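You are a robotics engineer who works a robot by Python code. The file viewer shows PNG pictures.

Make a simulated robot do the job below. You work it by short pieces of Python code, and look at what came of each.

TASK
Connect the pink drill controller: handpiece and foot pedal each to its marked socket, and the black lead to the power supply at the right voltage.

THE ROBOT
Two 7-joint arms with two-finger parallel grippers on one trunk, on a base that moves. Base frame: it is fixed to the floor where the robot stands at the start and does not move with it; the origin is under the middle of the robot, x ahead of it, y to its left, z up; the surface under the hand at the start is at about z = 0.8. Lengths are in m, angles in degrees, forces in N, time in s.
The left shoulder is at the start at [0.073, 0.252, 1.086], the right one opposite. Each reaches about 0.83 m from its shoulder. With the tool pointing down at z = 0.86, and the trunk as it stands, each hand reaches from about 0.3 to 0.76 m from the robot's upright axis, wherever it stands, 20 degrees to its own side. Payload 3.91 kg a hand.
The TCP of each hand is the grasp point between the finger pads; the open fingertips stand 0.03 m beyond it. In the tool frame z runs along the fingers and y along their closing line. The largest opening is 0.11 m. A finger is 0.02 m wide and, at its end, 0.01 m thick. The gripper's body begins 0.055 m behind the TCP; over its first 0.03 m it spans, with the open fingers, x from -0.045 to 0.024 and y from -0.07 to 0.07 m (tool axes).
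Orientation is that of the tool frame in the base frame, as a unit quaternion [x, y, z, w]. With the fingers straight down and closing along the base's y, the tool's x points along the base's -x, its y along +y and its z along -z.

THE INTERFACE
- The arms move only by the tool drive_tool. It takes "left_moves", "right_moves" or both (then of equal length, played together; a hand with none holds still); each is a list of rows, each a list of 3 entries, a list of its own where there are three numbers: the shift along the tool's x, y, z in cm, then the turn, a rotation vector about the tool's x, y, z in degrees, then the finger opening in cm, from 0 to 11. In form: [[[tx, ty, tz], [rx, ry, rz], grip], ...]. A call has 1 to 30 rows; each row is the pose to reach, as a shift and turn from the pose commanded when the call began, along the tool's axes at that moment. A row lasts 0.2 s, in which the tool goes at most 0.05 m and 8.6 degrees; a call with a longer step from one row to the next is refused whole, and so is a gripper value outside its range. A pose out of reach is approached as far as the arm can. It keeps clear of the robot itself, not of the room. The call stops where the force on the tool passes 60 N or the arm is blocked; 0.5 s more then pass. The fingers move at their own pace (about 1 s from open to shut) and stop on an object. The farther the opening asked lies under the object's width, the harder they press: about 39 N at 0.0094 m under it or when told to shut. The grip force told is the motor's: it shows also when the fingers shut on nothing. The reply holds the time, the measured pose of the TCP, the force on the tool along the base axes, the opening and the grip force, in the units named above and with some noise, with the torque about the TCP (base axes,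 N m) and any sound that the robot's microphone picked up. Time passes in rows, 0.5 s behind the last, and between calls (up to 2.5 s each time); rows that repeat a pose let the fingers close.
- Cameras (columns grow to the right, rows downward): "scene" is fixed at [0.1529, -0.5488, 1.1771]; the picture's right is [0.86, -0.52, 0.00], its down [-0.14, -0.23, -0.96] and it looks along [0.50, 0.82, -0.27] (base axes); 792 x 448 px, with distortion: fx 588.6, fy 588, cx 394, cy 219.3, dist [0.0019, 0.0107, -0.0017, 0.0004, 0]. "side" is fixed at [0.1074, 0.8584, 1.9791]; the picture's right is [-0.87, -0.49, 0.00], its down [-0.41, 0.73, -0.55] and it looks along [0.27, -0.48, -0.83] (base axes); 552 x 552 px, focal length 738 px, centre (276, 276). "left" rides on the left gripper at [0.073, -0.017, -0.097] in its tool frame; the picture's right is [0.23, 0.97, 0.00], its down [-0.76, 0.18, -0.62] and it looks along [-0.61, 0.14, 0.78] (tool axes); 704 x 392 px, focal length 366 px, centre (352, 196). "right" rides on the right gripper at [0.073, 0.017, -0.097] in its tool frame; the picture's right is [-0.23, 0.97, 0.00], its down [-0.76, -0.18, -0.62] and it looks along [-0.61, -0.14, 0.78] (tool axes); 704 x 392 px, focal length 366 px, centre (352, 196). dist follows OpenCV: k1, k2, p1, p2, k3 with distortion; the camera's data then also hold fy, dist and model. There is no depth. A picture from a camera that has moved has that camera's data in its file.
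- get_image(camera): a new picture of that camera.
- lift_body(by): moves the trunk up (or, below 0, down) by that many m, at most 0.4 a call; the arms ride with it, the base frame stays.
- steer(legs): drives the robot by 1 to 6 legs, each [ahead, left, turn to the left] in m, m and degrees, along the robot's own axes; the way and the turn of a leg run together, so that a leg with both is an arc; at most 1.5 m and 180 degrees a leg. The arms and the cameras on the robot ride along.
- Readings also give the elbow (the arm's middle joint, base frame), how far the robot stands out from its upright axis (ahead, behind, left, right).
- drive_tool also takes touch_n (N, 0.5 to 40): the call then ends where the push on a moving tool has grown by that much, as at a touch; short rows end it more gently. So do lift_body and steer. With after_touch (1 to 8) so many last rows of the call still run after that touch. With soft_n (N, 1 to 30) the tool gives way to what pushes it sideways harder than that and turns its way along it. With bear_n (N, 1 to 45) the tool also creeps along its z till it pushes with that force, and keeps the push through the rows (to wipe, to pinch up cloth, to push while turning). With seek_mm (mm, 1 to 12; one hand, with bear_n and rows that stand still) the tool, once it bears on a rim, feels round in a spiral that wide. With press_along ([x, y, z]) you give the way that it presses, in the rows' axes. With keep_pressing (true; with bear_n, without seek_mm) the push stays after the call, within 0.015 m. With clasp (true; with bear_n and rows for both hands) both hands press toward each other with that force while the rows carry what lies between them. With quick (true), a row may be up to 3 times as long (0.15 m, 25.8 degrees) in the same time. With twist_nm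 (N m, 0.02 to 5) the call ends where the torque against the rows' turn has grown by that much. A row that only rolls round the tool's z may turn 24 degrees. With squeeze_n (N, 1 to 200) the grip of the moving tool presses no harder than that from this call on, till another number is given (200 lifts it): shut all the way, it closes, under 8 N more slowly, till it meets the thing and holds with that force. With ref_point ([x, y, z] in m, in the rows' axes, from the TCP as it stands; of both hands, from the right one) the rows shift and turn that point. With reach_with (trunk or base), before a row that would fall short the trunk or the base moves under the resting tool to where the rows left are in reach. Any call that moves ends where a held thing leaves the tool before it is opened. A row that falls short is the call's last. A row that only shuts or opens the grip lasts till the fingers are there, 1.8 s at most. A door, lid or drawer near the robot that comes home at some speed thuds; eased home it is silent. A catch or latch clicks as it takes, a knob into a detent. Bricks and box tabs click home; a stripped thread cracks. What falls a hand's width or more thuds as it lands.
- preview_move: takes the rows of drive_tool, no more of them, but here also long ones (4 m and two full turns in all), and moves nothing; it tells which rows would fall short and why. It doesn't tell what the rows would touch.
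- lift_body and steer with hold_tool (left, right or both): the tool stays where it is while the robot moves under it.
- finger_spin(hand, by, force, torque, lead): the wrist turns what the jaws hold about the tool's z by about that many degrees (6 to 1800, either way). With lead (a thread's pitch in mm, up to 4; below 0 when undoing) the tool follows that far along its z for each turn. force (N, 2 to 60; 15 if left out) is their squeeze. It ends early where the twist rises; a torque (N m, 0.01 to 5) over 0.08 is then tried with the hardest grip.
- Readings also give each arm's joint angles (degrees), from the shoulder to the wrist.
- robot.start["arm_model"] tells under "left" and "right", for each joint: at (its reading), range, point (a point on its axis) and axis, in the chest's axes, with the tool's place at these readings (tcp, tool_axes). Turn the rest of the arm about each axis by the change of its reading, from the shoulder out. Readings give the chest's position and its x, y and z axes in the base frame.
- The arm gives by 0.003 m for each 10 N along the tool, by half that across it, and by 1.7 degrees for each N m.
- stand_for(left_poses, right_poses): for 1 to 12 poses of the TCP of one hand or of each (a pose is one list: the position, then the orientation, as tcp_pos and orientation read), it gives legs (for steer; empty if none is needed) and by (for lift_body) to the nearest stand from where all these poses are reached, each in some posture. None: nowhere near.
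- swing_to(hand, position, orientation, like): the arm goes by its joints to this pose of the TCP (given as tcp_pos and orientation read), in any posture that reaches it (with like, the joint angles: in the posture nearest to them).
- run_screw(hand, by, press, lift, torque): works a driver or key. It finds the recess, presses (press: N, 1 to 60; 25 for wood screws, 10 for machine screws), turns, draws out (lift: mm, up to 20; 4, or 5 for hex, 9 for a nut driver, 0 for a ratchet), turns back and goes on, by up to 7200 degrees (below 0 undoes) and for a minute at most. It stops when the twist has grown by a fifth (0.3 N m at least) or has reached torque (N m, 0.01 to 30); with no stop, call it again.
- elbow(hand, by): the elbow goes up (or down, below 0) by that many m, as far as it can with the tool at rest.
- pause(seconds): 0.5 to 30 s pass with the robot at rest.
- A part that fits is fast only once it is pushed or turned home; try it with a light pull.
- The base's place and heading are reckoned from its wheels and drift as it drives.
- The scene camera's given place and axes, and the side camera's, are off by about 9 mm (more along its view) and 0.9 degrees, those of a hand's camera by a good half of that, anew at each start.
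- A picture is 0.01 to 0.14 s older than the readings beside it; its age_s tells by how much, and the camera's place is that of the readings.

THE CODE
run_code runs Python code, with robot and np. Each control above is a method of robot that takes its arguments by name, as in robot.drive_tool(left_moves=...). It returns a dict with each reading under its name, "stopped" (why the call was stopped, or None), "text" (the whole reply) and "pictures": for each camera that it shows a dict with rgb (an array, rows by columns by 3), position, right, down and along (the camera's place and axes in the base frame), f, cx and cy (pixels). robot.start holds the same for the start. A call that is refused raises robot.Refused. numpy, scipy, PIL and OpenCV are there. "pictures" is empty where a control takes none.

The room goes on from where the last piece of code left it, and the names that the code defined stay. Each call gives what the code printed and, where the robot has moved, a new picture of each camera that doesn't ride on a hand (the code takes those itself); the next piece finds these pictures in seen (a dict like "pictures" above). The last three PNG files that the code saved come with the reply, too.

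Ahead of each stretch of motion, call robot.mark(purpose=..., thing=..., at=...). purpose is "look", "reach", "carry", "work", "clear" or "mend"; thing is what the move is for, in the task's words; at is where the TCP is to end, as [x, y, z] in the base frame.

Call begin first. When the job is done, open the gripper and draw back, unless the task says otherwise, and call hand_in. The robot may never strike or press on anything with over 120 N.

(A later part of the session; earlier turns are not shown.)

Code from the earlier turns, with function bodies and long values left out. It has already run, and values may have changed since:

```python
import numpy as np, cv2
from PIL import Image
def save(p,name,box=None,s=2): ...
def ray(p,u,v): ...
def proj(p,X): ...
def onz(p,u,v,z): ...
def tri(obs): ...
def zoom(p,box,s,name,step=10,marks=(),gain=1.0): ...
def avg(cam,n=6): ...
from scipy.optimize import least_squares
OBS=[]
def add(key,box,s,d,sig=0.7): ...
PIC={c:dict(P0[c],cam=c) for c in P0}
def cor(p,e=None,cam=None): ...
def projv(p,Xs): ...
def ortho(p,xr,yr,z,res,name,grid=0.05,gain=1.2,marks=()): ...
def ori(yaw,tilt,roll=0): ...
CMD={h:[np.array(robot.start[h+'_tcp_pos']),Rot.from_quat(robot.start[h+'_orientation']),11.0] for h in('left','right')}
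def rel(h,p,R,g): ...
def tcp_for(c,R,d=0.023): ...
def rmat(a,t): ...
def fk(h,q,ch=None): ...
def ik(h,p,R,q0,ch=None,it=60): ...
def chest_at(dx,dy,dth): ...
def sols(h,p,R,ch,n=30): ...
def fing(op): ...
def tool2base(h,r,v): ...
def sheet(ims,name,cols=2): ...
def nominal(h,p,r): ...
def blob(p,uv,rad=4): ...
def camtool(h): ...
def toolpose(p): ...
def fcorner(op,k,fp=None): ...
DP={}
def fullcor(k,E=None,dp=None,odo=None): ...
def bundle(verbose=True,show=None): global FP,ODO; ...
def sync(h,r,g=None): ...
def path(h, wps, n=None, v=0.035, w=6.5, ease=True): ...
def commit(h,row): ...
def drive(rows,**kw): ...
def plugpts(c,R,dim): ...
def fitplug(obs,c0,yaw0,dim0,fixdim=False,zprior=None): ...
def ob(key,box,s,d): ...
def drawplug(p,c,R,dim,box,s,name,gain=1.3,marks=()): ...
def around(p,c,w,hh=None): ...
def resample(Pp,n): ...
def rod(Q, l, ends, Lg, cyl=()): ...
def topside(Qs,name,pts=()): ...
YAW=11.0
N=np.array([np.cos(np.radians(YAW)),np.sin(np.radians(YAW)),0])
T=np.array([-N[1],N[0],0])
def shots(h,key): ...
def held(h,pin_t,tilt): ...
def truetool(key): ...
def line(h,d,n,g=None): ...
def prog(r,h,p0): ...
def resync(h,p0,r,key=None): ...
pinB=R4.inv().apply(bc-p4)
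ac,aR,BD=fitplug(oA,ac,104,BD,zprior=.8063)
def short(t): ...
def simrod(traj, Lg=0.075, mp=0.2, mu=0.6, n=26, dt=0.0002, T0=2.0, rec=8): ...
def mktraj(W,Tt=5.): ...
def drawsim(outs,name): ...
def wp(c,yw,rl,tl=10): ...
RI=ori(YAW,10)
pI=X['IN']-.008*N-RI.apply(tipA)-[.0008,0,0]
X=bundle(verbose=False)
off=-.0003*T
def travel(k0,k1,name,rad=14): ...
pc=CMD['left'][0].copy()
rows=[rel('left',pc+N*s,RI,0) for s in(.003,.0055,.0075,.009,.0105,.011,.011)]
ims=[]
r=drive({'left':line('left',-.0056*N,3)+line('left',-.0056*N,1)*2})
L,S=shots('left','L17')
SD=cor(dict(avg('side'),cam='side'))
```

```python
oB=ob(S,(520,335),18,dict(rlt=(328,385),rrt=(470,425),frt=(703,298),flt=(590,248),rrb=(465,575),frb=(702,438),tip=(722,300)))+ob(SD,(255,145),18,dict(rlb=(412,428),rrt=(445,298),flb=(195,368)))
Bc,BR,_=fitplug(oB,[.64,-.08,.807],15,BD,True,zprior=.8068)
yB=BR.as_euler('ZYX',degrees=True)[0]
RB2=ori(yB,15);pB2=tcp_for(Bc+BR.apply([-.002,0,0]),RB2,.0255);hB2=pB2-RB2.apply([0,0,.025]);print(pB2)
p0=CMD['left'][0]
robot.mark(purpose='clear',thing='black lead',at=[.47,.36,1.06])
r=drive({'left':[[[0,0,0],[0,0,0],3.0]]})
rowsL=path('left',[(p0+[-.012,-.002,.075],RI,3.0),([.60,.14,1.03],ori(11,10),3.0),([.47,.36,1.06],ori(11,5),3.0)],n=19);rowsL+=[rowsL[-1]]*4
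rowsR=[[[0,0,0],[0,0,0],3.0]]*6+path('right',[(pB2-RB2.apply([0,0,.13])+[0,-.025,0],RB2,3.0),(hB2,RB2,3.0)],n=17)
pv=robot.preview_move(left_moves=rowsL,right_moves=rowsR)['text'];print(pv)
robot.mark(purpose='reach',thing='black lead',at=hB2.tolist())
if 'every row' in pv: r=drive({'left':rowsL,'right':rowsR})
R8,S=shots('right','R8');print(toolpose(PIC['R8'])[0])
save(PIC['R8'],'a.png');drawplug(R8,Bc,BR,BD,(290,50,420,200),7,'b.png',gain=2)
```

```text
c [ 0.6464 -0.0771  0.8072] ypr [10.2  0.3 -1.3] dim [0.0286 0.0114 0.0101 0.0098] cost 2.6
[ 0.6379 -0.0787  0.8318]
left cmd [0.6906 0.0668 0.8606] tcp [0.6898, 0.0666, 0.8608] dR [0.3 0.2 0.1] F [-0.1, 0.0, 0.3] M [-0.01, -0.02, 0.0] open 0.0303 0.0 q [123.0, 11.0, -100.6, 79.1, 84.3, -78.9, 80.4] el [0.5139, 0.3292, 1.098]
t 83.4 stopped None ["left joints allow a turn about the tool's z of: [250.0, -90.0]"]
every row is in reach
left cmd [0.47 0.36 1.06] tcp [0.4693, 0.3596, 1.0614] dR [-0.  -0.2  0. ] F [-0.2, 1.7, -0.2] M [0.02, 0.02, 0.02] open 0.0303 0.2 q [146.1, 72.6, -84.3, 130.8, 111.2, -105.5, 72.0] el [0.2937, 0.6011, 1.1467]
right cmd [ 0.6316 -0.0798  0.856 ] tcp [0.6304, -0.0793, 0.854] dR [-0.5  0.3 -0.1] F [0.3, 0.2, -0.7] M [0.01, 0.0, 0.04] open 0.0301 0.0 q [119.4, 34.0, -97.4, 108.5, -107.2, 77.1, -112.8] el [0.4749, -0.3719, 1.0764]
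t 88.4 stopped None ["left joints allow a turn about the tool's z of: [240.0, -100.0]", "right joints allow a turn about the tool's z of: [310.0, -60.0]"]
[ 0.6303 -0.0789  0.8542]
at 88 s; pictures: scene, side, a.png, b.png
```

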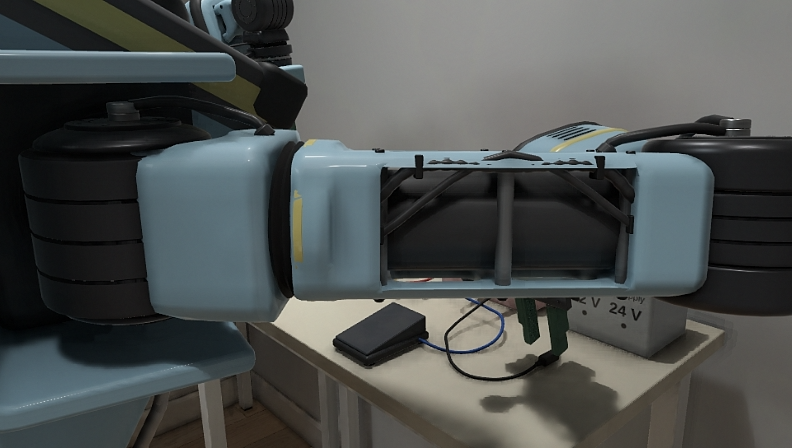

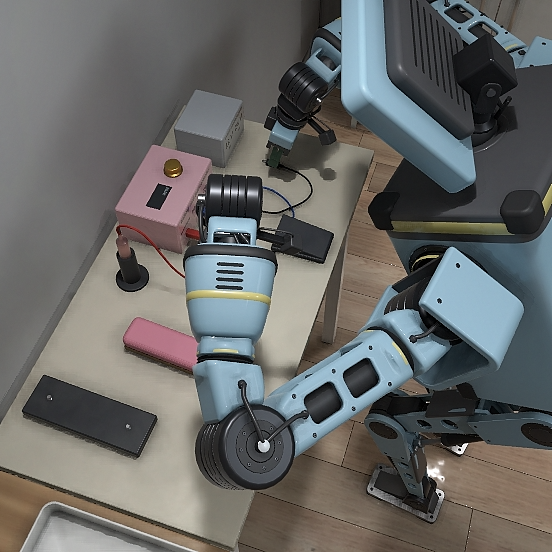

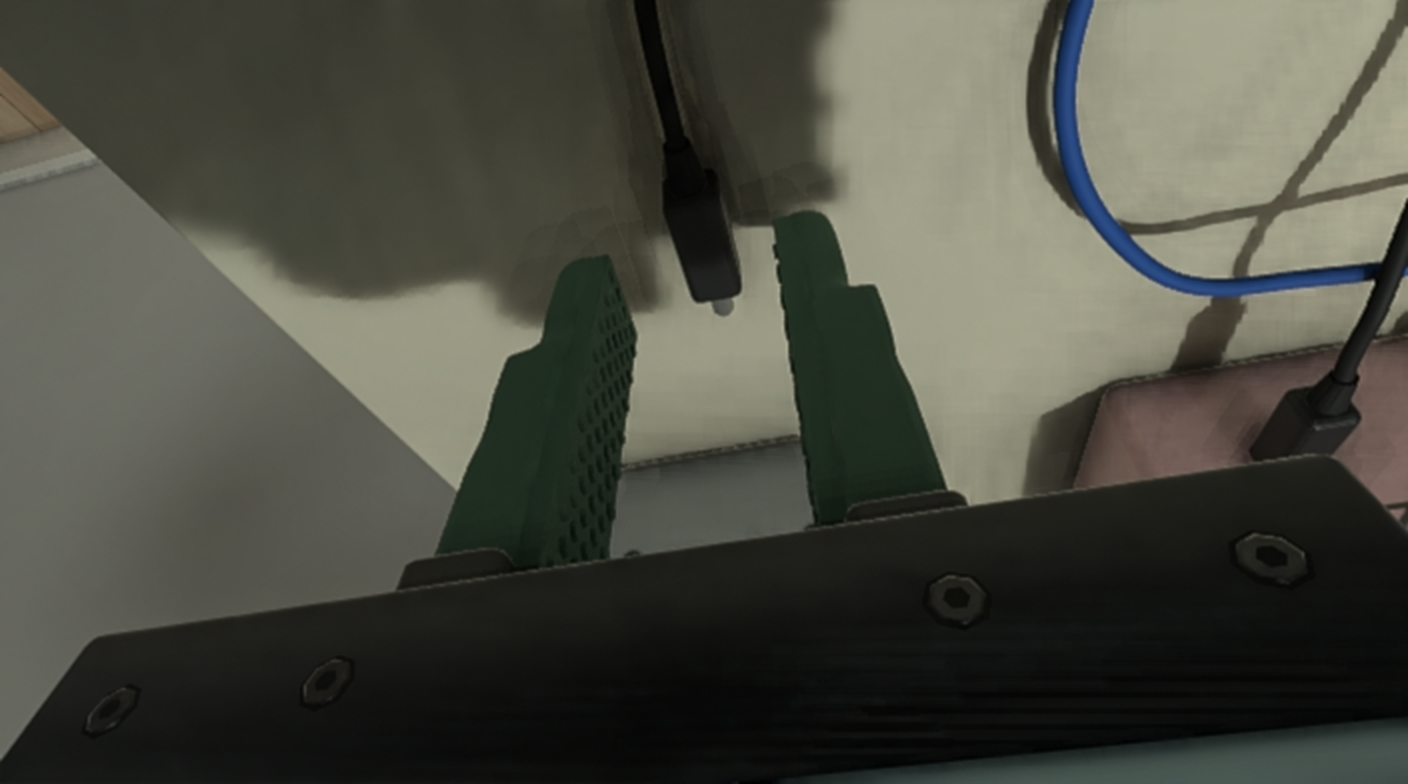

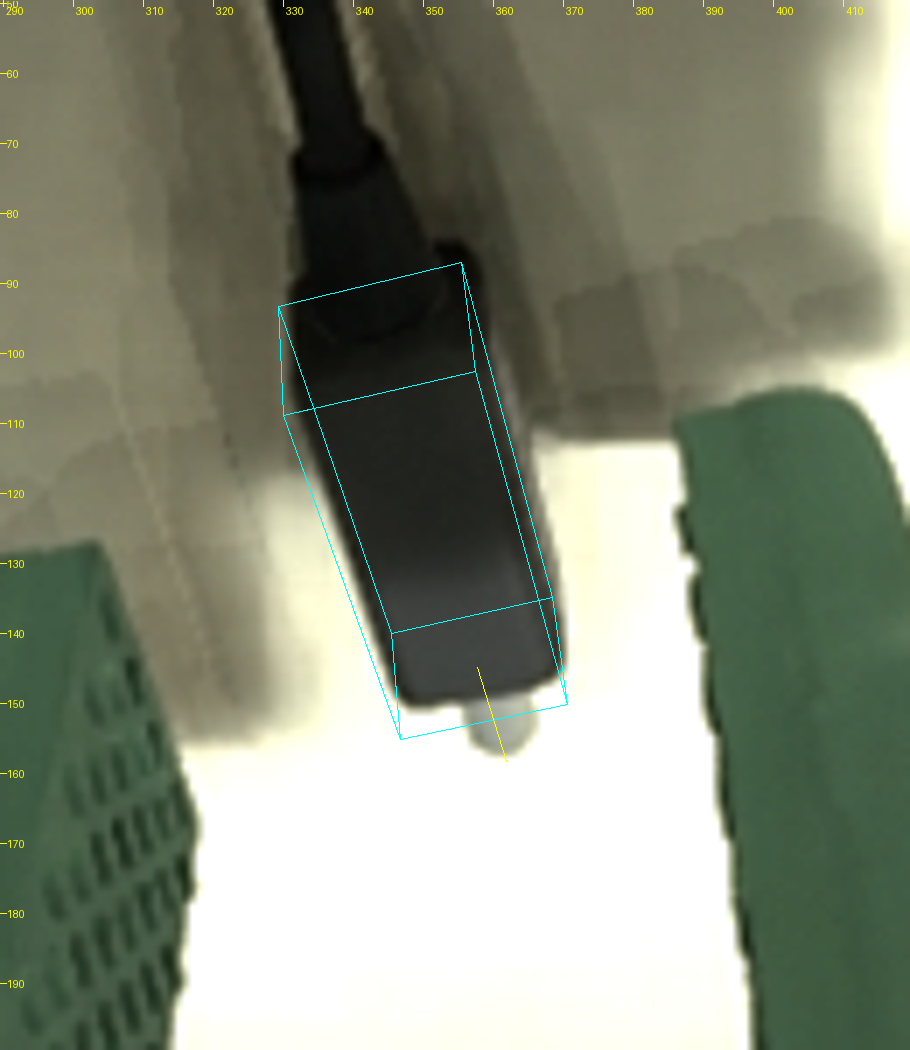

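```python
oB2=ob('R8',(290,50),7,dict(rrb=(286,285),rlb=(468,238),rrt=(291,392),frt=(402,713),flt=(571,680)))
Bc,BR,_=fitplug(oB2,Bc,10,BD,True,zprior=.8068)
p8,R8t=truetool('R8');print(p8,CMD['right'][0],R8t.as_euler('ZYX',degrees=True))
offR=.5*(p8+np.array(r['right_tcp_pos']))-CMD['right'][0];print('offset',offR)
yB=BR.as_euler('ZYX',degrees=True)[0];RB2=ori(yB,15)
tgt=tcp_for(Bc+BR.apply([-.002,0,0]),RB2,.0255);tgt[2]=.8314;pB2=tgt-offR*.8;print(tgt,pB2)
r=drive({'right':path('right',[(pB2,RB2,3.0)],n=5)},touch_n=4)
if r['stopped'] is None: r=drive({'right':[[[0,0,0],[0,0,0],0.]]})
R9,S=shots('right','R9');print(toolpose(PIC['R9'])[0])
drawplug(R9,Bc,BR,BD,(290,80,420,230),7,'b.png',gain=2.3)
drawplug(S,Bc,BR,BD,(510,320,590,385),12,'c.png',gain=2)
```

```text
c [ 0.645  -0.0767  0.8065] ypr [ 9.8  1.6 -1. ] dim [0.0285 0.0114 0.0101 0.0098] cost 1.0
[ 0.6303 -0.0789  0.8542] [ 0.6316 -0.0798  0.856 ] [-169.9327   14.5156 -179.6177]
offset [-0.0012  0.0007 -0.0019]
[ 0.6366 -0.0782  0.8314] [ 0.6375 -0.0788  0.8329]
right cmd [ 0.6375 -0.0788  0.8329] tcp [0.6376, -0.0791, 0.8311] dR [-0.5  0.3  0.3] F [-0.2, 0.5, -0.3] M [-0.02, 0.01, -0.02] open 0.0301 0.1 q [117.2, 33.2, -98.5, 106.3, -109.5, 75.2, -113.4] el [0.4754, -0.3662, 1.0678]
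t 89.8 stopped None ["right joints allow a turn about the tool's z of: [310.0, -60.0]"]
right cmd [ 0.6375 -0.0788  0.8329] tcp [0.6374, -0.0794, 0.8312] dR [-0.2 -0.   0.2] F [-0.6, 0.5, -0.4] M [-0.03, 0.03, 0.03] open 0.0113 39.2 q [117.1, 33.5, -98.4, 106.6, -109.8, 74.8, -113.3] el [0.4755, -0.3679, 1.0647]
t 90.6 stopped None ["right joints allow a turn about the tool's z of: [310.0, -60.0]"]
[ 0.6371 -0.0796  0.8327]
at 91 s; pictures: scene, side, b.png, c.png
```

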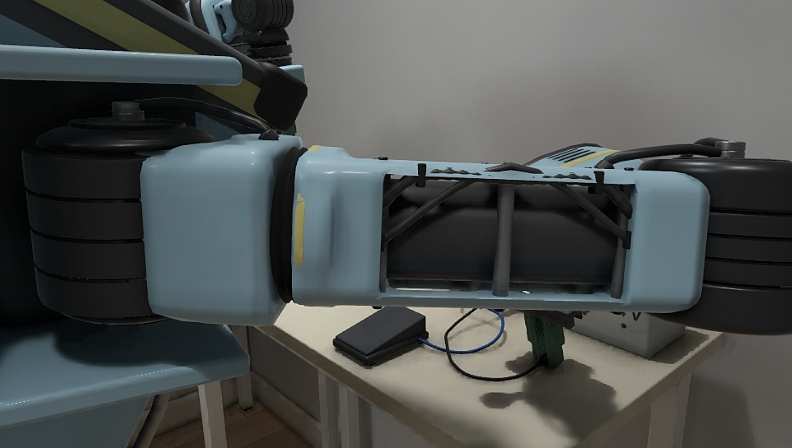

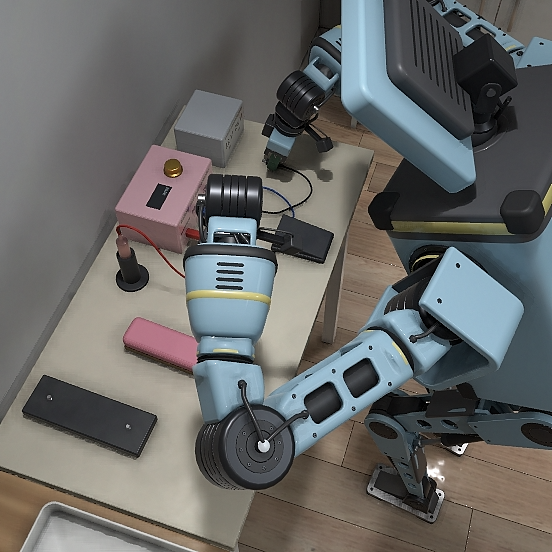

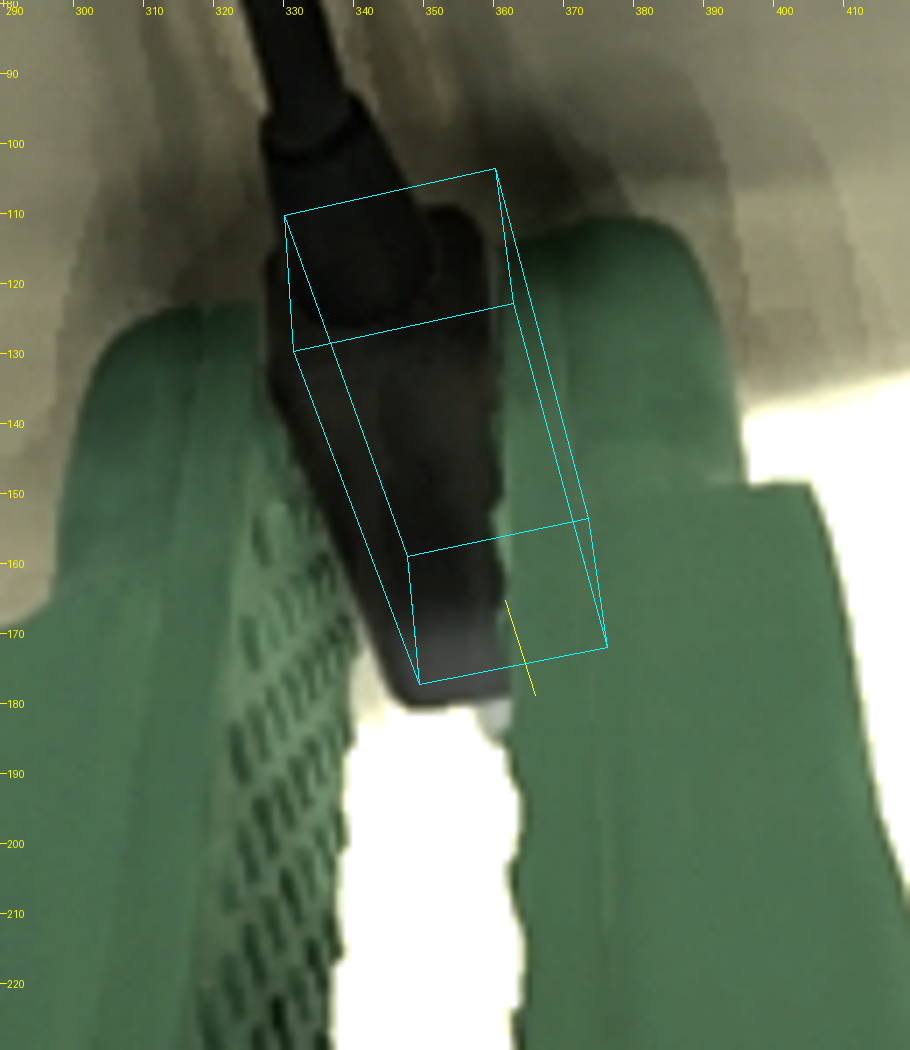

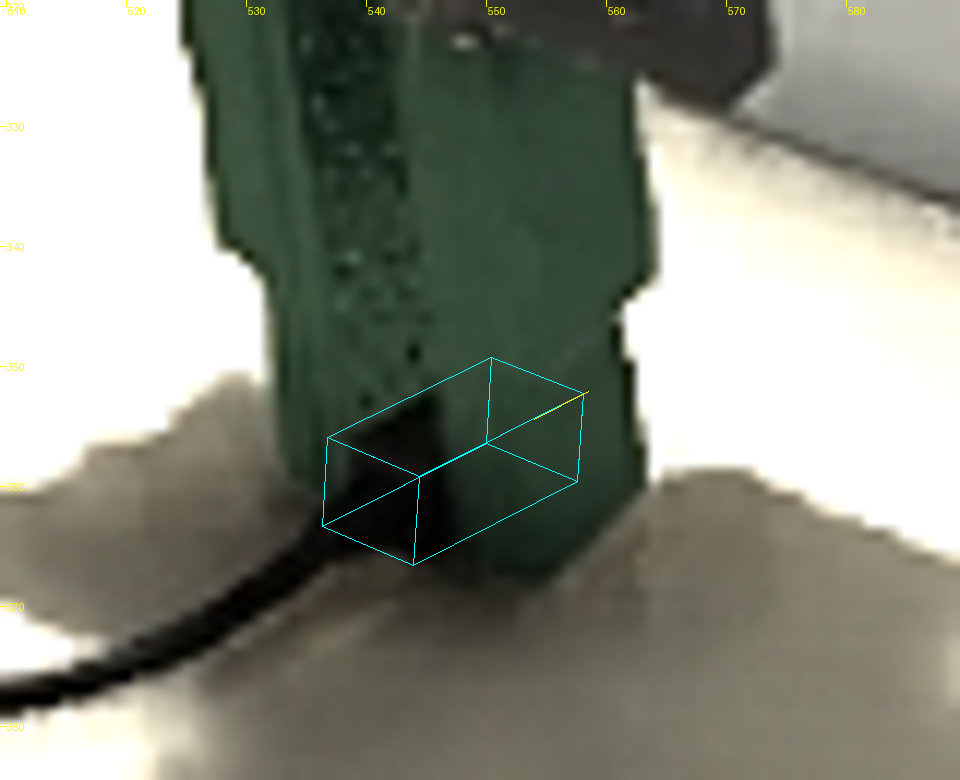

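```python
pinB2=pinB+ori(0,15).inv().apply([0,0,-.0005]);axB2=ori(0,14.85).inv().apply([1,0,0]);tipB2=pinB2+axB2*(BD[0]/2+BD[3]);print(pinB2,tipB2)
RV=ori(YAW,15);pV=X['V24']-.008*N-ori(YAW,14.85).apply(tipB2)-np.array([0,-.0003,-.0011])
robot.mark(purpose='carry',thing='black lead',at=pV.tolist())
rows=path('right',[(pB2+[.006,-.003,.014],RB2,0),(pV-.018*N+.004*T+[0,0,.002],RV,0),(pV,RV,0)],v=.012)
pv=short(robot.preview_move(right_moves=rows+[rel('right',pV+.025*N,RV,0)])['text']);print(len(rows),pv)
if pv=='ok': r=drive({'right':rows})
R10,S=shots('right','R10');print(toolpose(PIC['R10'])[0],pV)
save(PIC['R10'],'a.png');p5,R5=truetool('R10')
drawplug(R10,p5+R5.apply(pinB2),R5*ori(0,14.85).inv(),BD,(290,80,420,240),6,'b.png',gain=2,marks=[X['V24']])
drawplug(S,p5+R5.apply(pinB2),R5*ori(0,14.85).inv(),BD,(560,290,660,365),11,'c.png',gain=1.8,marks=[X['V24']])
```

```text
[-0.0018  0.      0.0257] [-0.0251  0.      0.0318]
11 ok
right cmd [ 0.7069 -0.113   0.8624] tcp [0.7072, -0.1124, 0.863] dR [0.  0.2 0.2] F [-0.4, 0.8, -0.3] M [0.0, -0.01, 0.0] open 0.0113 38.8 q [119.0, 33.5, -95.3, 92.5, -103.1, 74.1, -129.7] el [0.4772, -0.3689, 1.0783]
t 93.3 stopped None ["right joints allow a turn about the tool's z of: [310.0, -40.0]"]
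[ 0.7079 -0.1134  0.8615] [ 0.7069 -0.113   0.8624]
at 93 s; pictures: scene, side, a.png, b.png, c.png
```

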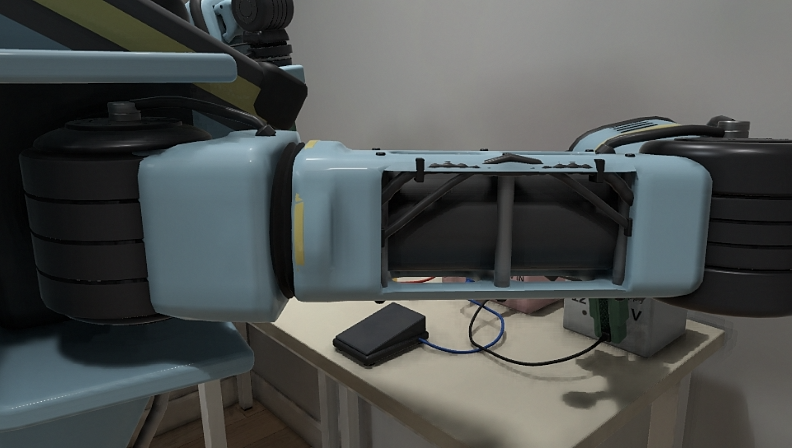

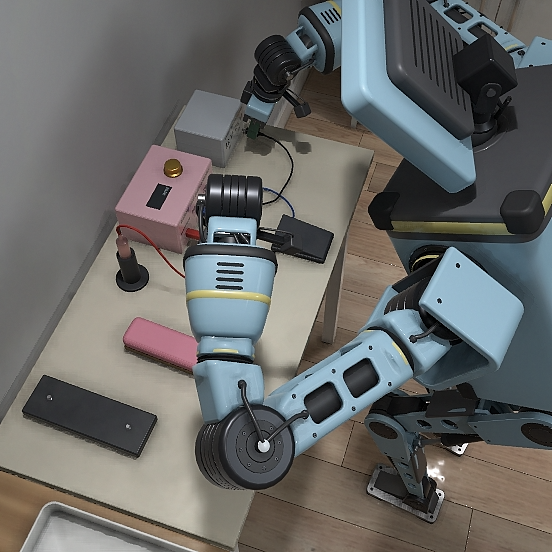

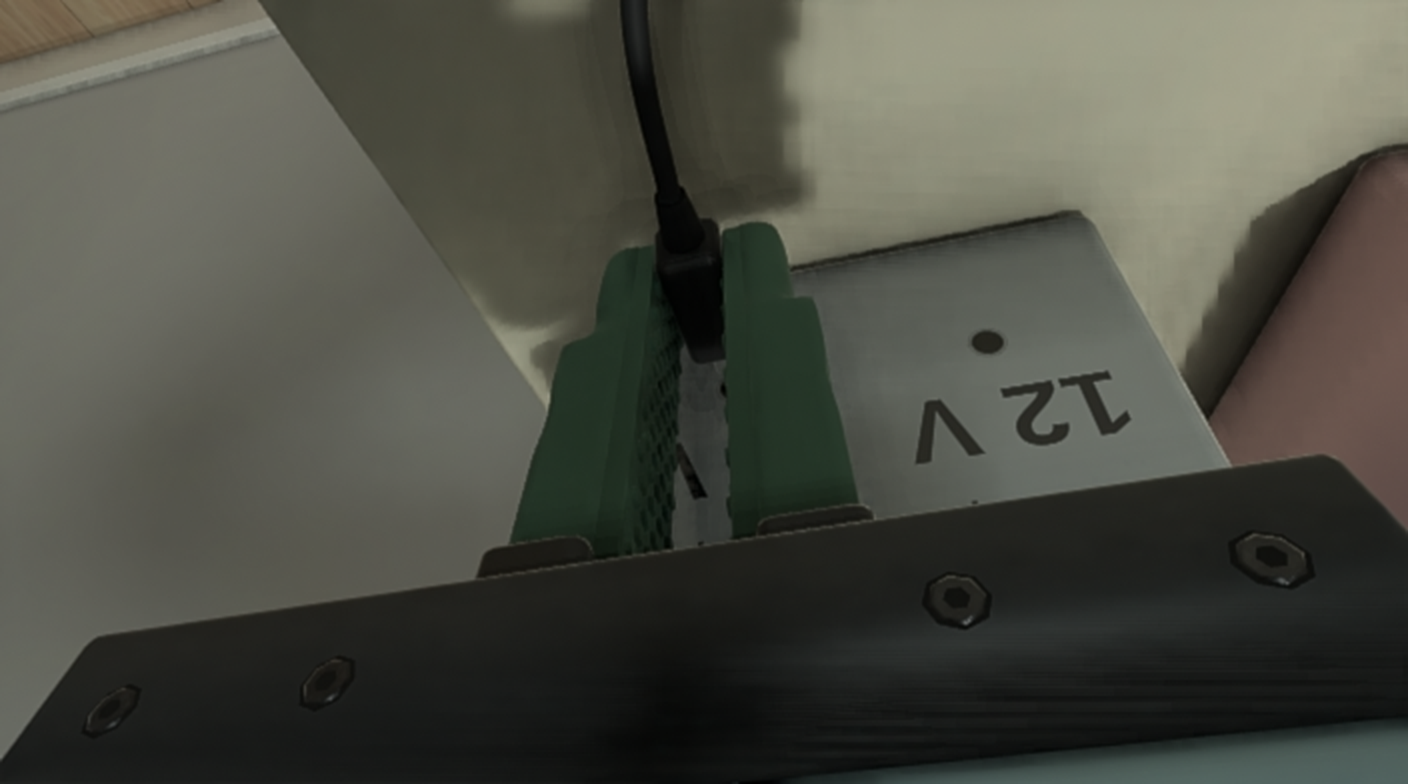

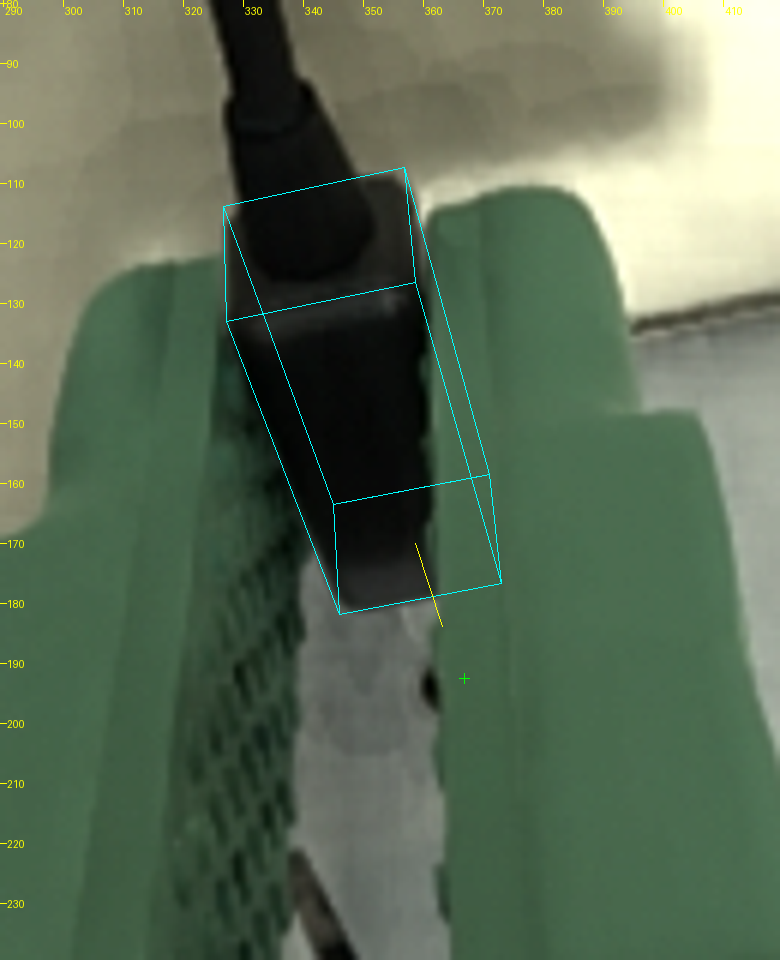

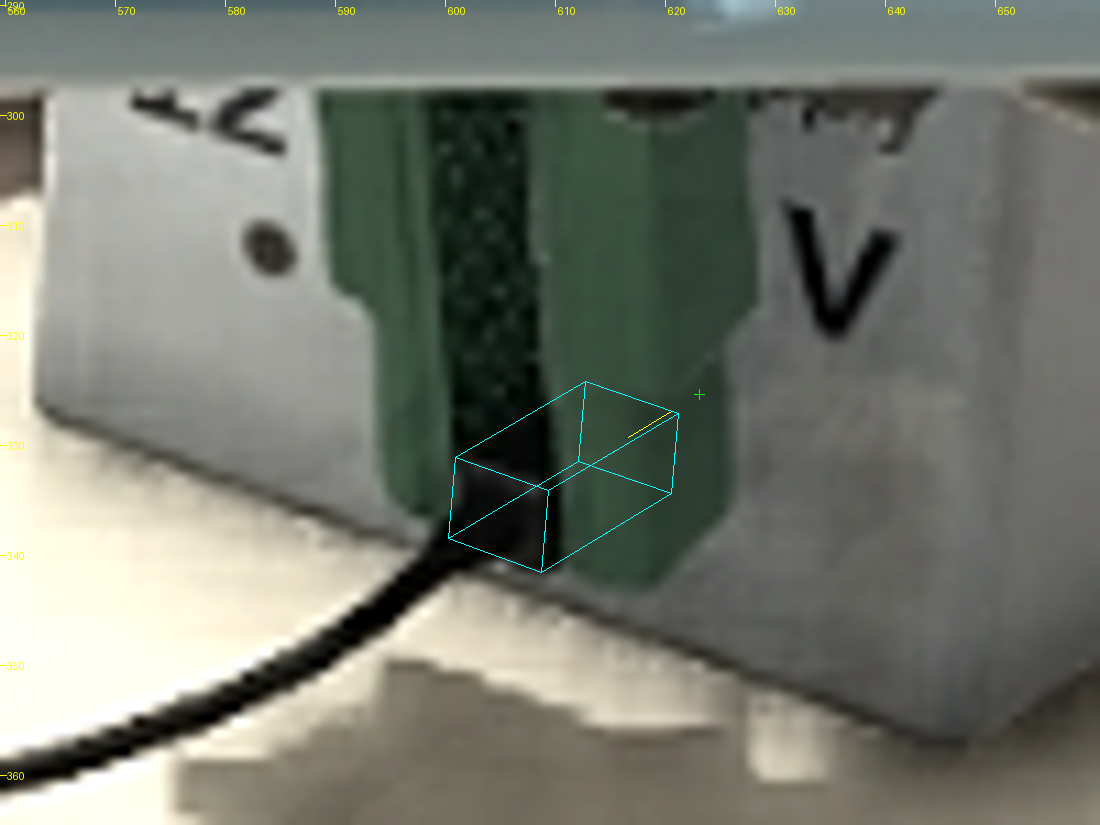

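```python
q=proj(R10,X['V12']);u,v=blob(PIC['R10'],q,13);print(u,v,q);OBS.append(('V12','R10',u,v,.35))
X=bundle(verbose=False);R10=fullcor('R10');print(DP['R10'][:3]*1000,proj(R10,X['V24']))
p5,R5=truetool('R10');tip=p5+R5.apply(tipB2);e=X['V24']-tip;print('socket - tip (n,t,z) mm',1000*np.array([e@N,e@T,e[2]]),'axis',R5.apply(axB2),N)
gap=e@N;off=(e-gap*N)*.9
robot.mark(purpose='work',thing='black lead',at=(pV+(gap+.0095)*N).tolist())
if np.linalg.norm(off)<.0015:
    rows=[rel('right',pV+off+N*s,RV,0) for s in(.002,gap-.002,gap+.001,gap+.0035)]
    r=drive({'right':rows},touch_n=7);prog(r,'right',pV)
    R11,S=shots('right','R11');print(travel('R10','R11','V12'))
    ims=[]
    for key in('R10','R11'):
        zoom(PIC[key],(325,150,385,220),11,'a.png',gain=2.2);ims.append(Image.open('a.png').copy())
    sheet(ims,'a.png')
```

```text
493.749883553523 171.140889651084 [493.833  170.4609]
[-0.1015  0.009  -0.1197] [367.3455 193.6626]
socket - tip (n,t,z) mm [ 7.2724  0.2013 -0.0653] axis [0.9816 0.1912 0.0005] [0.9816 0.1908 0.    ]
right cmd [ 0.7175 -0.1108  0.8623] tcp [0.7151, -0.112, 0.8622] dR [-0.2  0.3  0.1] F [-3.8, -0.8, 0.6] M [-0.02, 0.09, -0.01] open 0.0113 38.7 q [118.9, 32.1, -95.1, 89.5, -102.4, 74.2, -131.3] el [0.4801, -0.3623, 1.0802]
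t 94.5 stopped None ["right joints allow a turn about the tool's z of: [310.0, -40.0]"]
moved n,t,z mm [ 8.2 -0.6 -0.2] F n,t,z [-3.9 -0.1  0.6]
[9.52 0.15]
at 94 s; pictures: scene, side, a.png
```

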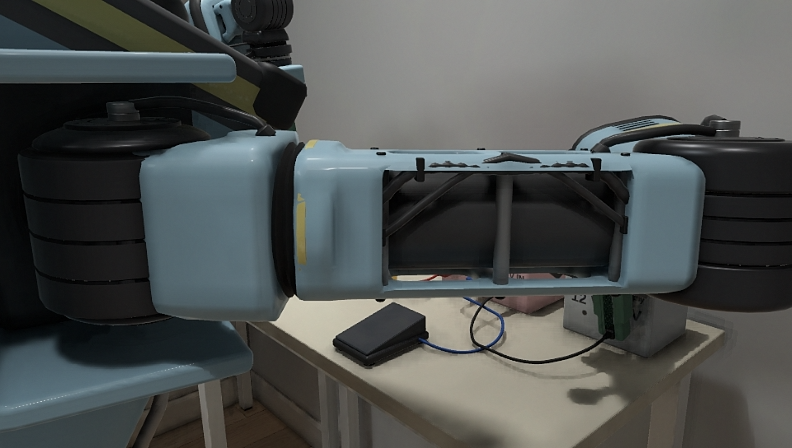

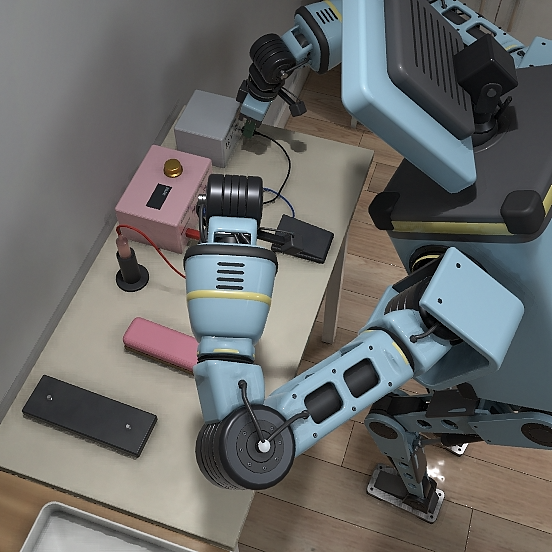

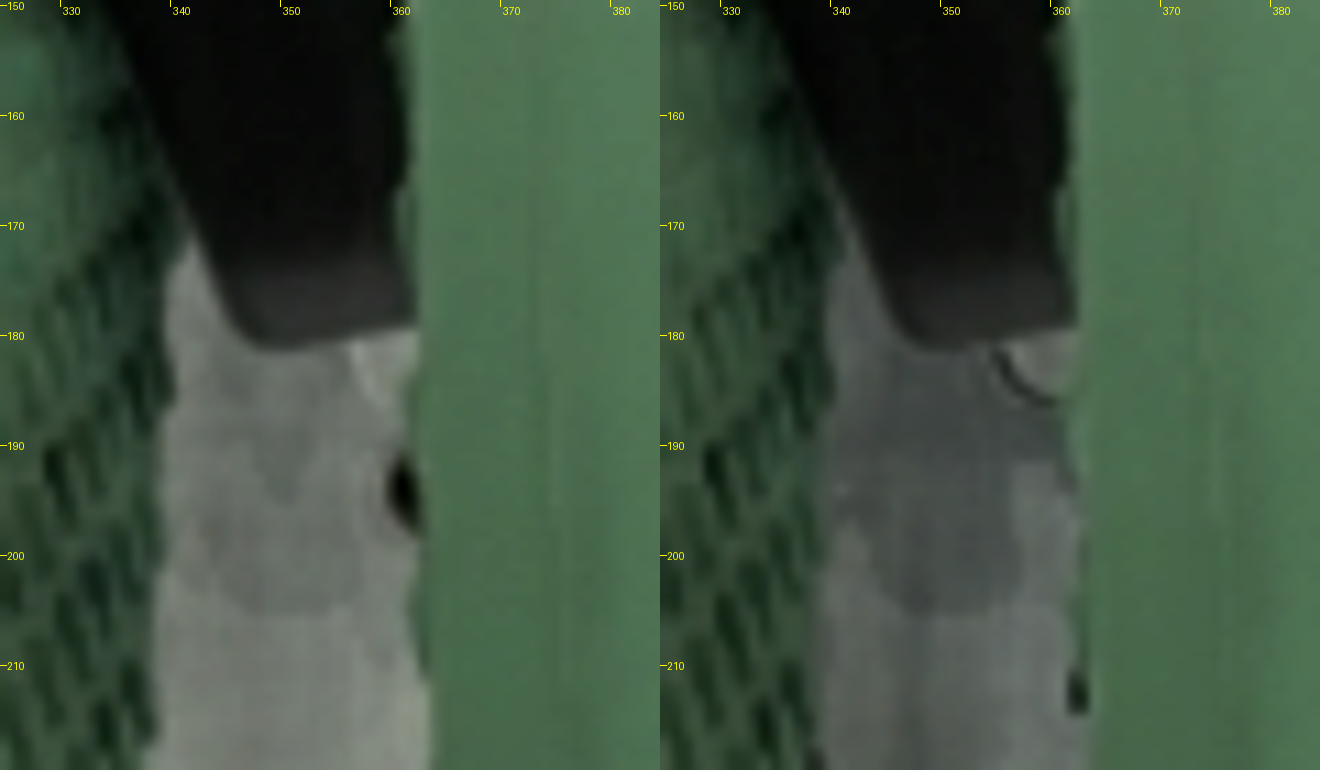

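```python
rows=[rel('right',pV+off+N*(gap+s),RV,0) for s in(.0065,.009,.011,.0125,.0138,.0143,.0143)]
r=drive({'right':rows},touch_n=14);prog(r,'right',pV)
R12,S=shots('right','R12');print(travel('R10','R12','V12'))
save(PIC['R12'],'a.png');zoom(S,(540,280,730,380),7,'c.png',gain=1.5,marks=[proj(S,X[n])-.5 for n in('V12','V24')])
```

```text
right cmd [ 0.7281 -0.1087  0.8623] tcp [0.7215, -0.1095, 0.8626] dR [-0.3  0.9 -0. ] F [-13.8, -3.4, 2.1] M [-0.07, 0.25, -0.09] open 0.0113 38.7 q [118.8, 30.7, -94.9, 86.8, -101.6, 74.5, -132.8] el [0.483, -0.3549, 1.0751]
t 96.0 stopped None ["right joints allow a turn about the tool's z of: [310.0, -40.0]", 'heard: snap']
moved n,t,z mm [15.   0.7  0.2] F n,t,z [-14.2  -0.7   2.1]
[16.51  0.24]
at 96 s; pictures: scene, side, a.png, c.png
```

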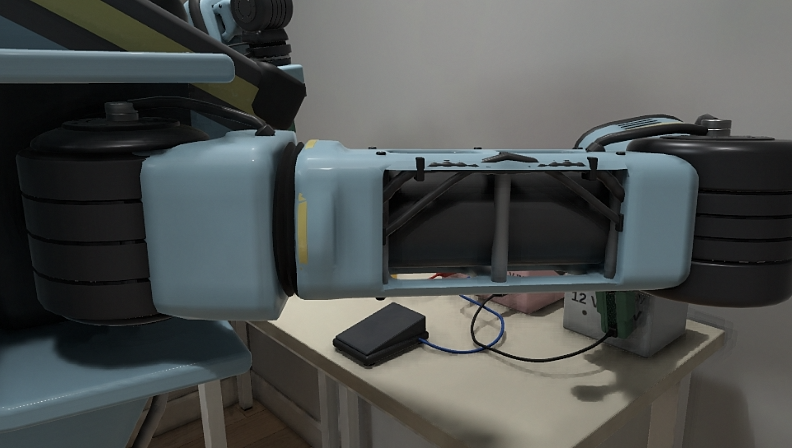

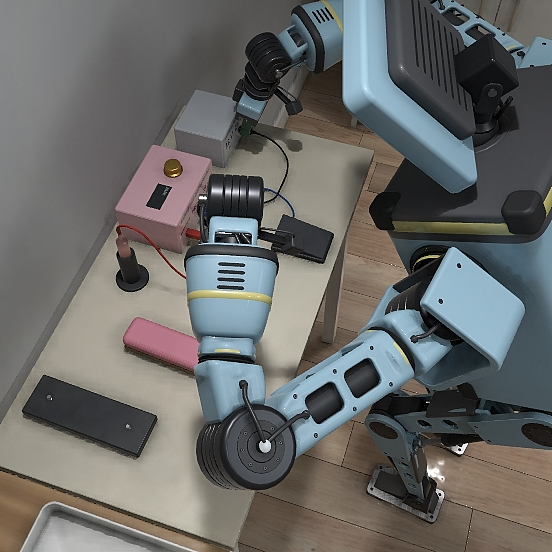

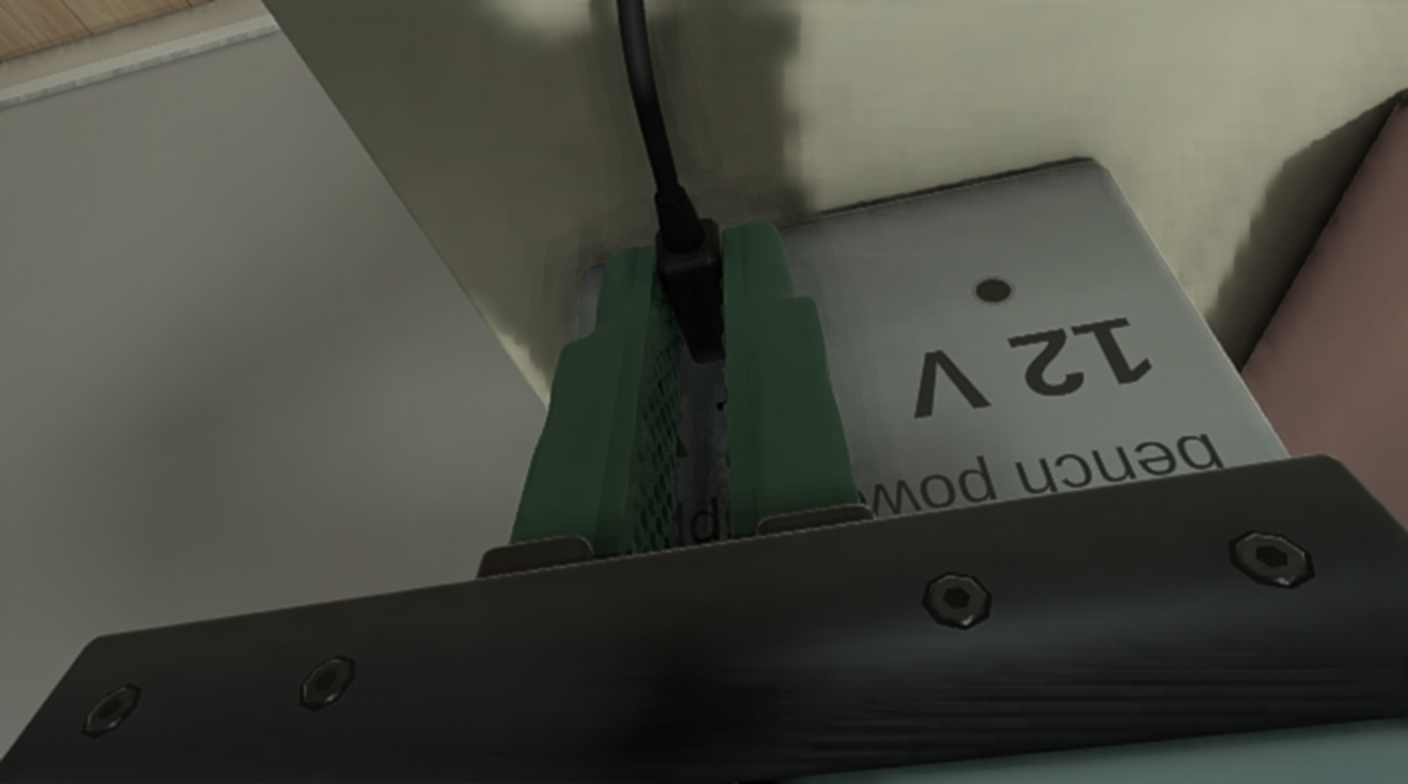

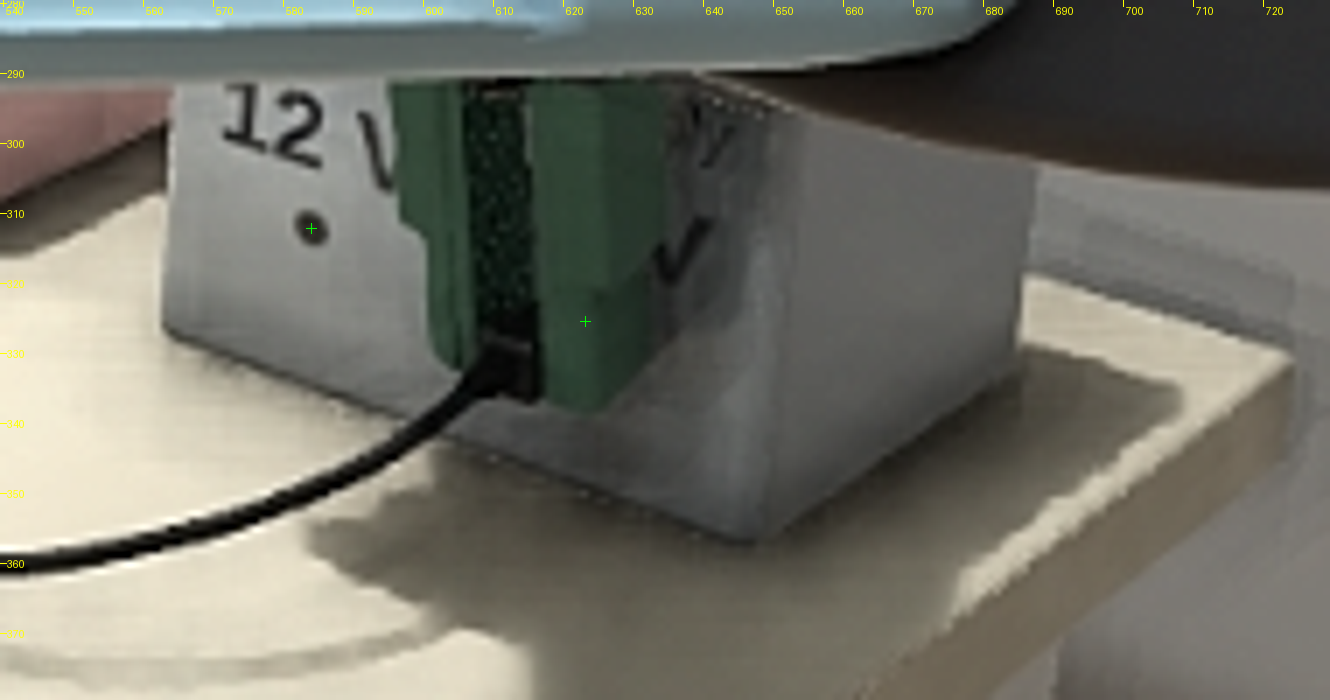

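```python
r=drive({'right':line('right',-.0072*N,3)+line('right',-.0072*N,1)*2});prog(r,'right',pV)
R13,S=shots('right','R13');print(travel('R10','R13','V12'))
```

```text
right cmd [ 0.721  -0.1101  0.8623] tcp [0.7212, -0.1095, 0.8622] dR [-0.3  0.2 -0. ] F [4.0, 0.0, -0.1] M [-0.01, -0.1, -0.07] open 0.0113 38.4 q [119.6, 31.2, -96.1, 88.0, -101.8, 73.3, -131.7] el [0.4822, -0.3585, 1.0815]
t 97.3 stopped None ["right joints allow a turn about the tool's z of: [310.0, -40.0]"]
moved n,t,z mm [14.7  0.7 -0.2] F n,t,z [ 3.9 -0.8 -0.1]
[16.45  0.22]
at 97 s; pictures: scene, side
```

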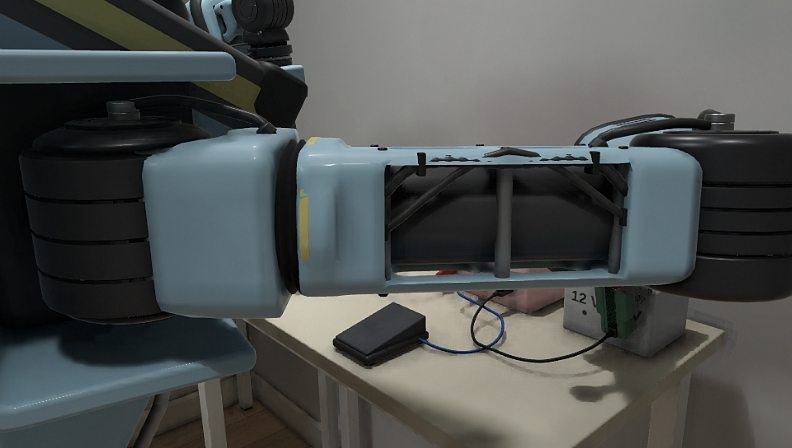

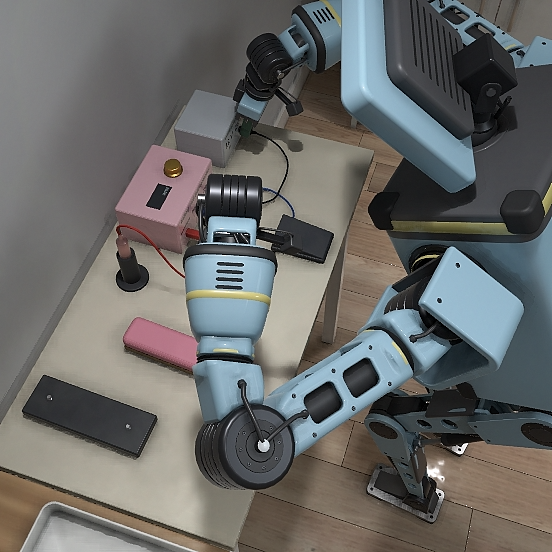

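```python
p0=CMD['right'][0]
robot.mark(purpose='clear',thing='black lead',at=[.60,-.10,1.15])
r=drive({'right':[[[0,0,0],[0,0,0],3.2]]})
rows=path('right',[(p0+[-.02,-.004,.08],RV,4.),([.60,-.10,1.15],ori(11,5),8.)],n=13)
pv=short(robot.preview_move(right_moves=rows)['text']);print(pv)
if pv=='ok': r=drive({'right':rows})
R14,S=shots('right','R14');Lf=cor(dict(avg('left'),cam='left'))
zoom(S,(310,180,730,400),4,'a.png',gain=1.3,step=20);save(PIC['R14'],'b.png');save(Lf,'c.png')
```

```text
right cmd [ 0.721  -0.1101  0.8623] tcp [0.7212, -0.1094, 0.8621] dR [-0.2  0.1 -0. ] F [0.3, -0.3, -0.2] M [0.02, 0.02, 0.0] open 0.0321 0.0 q [119.5, 31.2, -96.1, 88.0, -101.9, 73.3, -131.8] el [0.4822, -0.3585, 1.0815]
t 98.3 stopped None ["right joints allow a turn about the tool's z of: [310.0, -40.0]"]
ok
right cmd [ 0.6  -0.1   1.15] tcp [0.5999, -0.0976, 1.1489] dR [-0.3  0.1  0.1] F [0.2, -0.4, 0.2] M [0.01, 0.0, 0.03] open 0.0788 0.2 q [146.3, 30.7, -81.8, 92.5, -69.9, 106.9, -124.6] el [0.4524, -0.3551, 1.2266]
t 101.3 stopped None ["right joints allow a turn about the tool's z of: [300.0, -50.0]"]
at 101 s; pictures: scene, side, a.png, b.png, c.png
```

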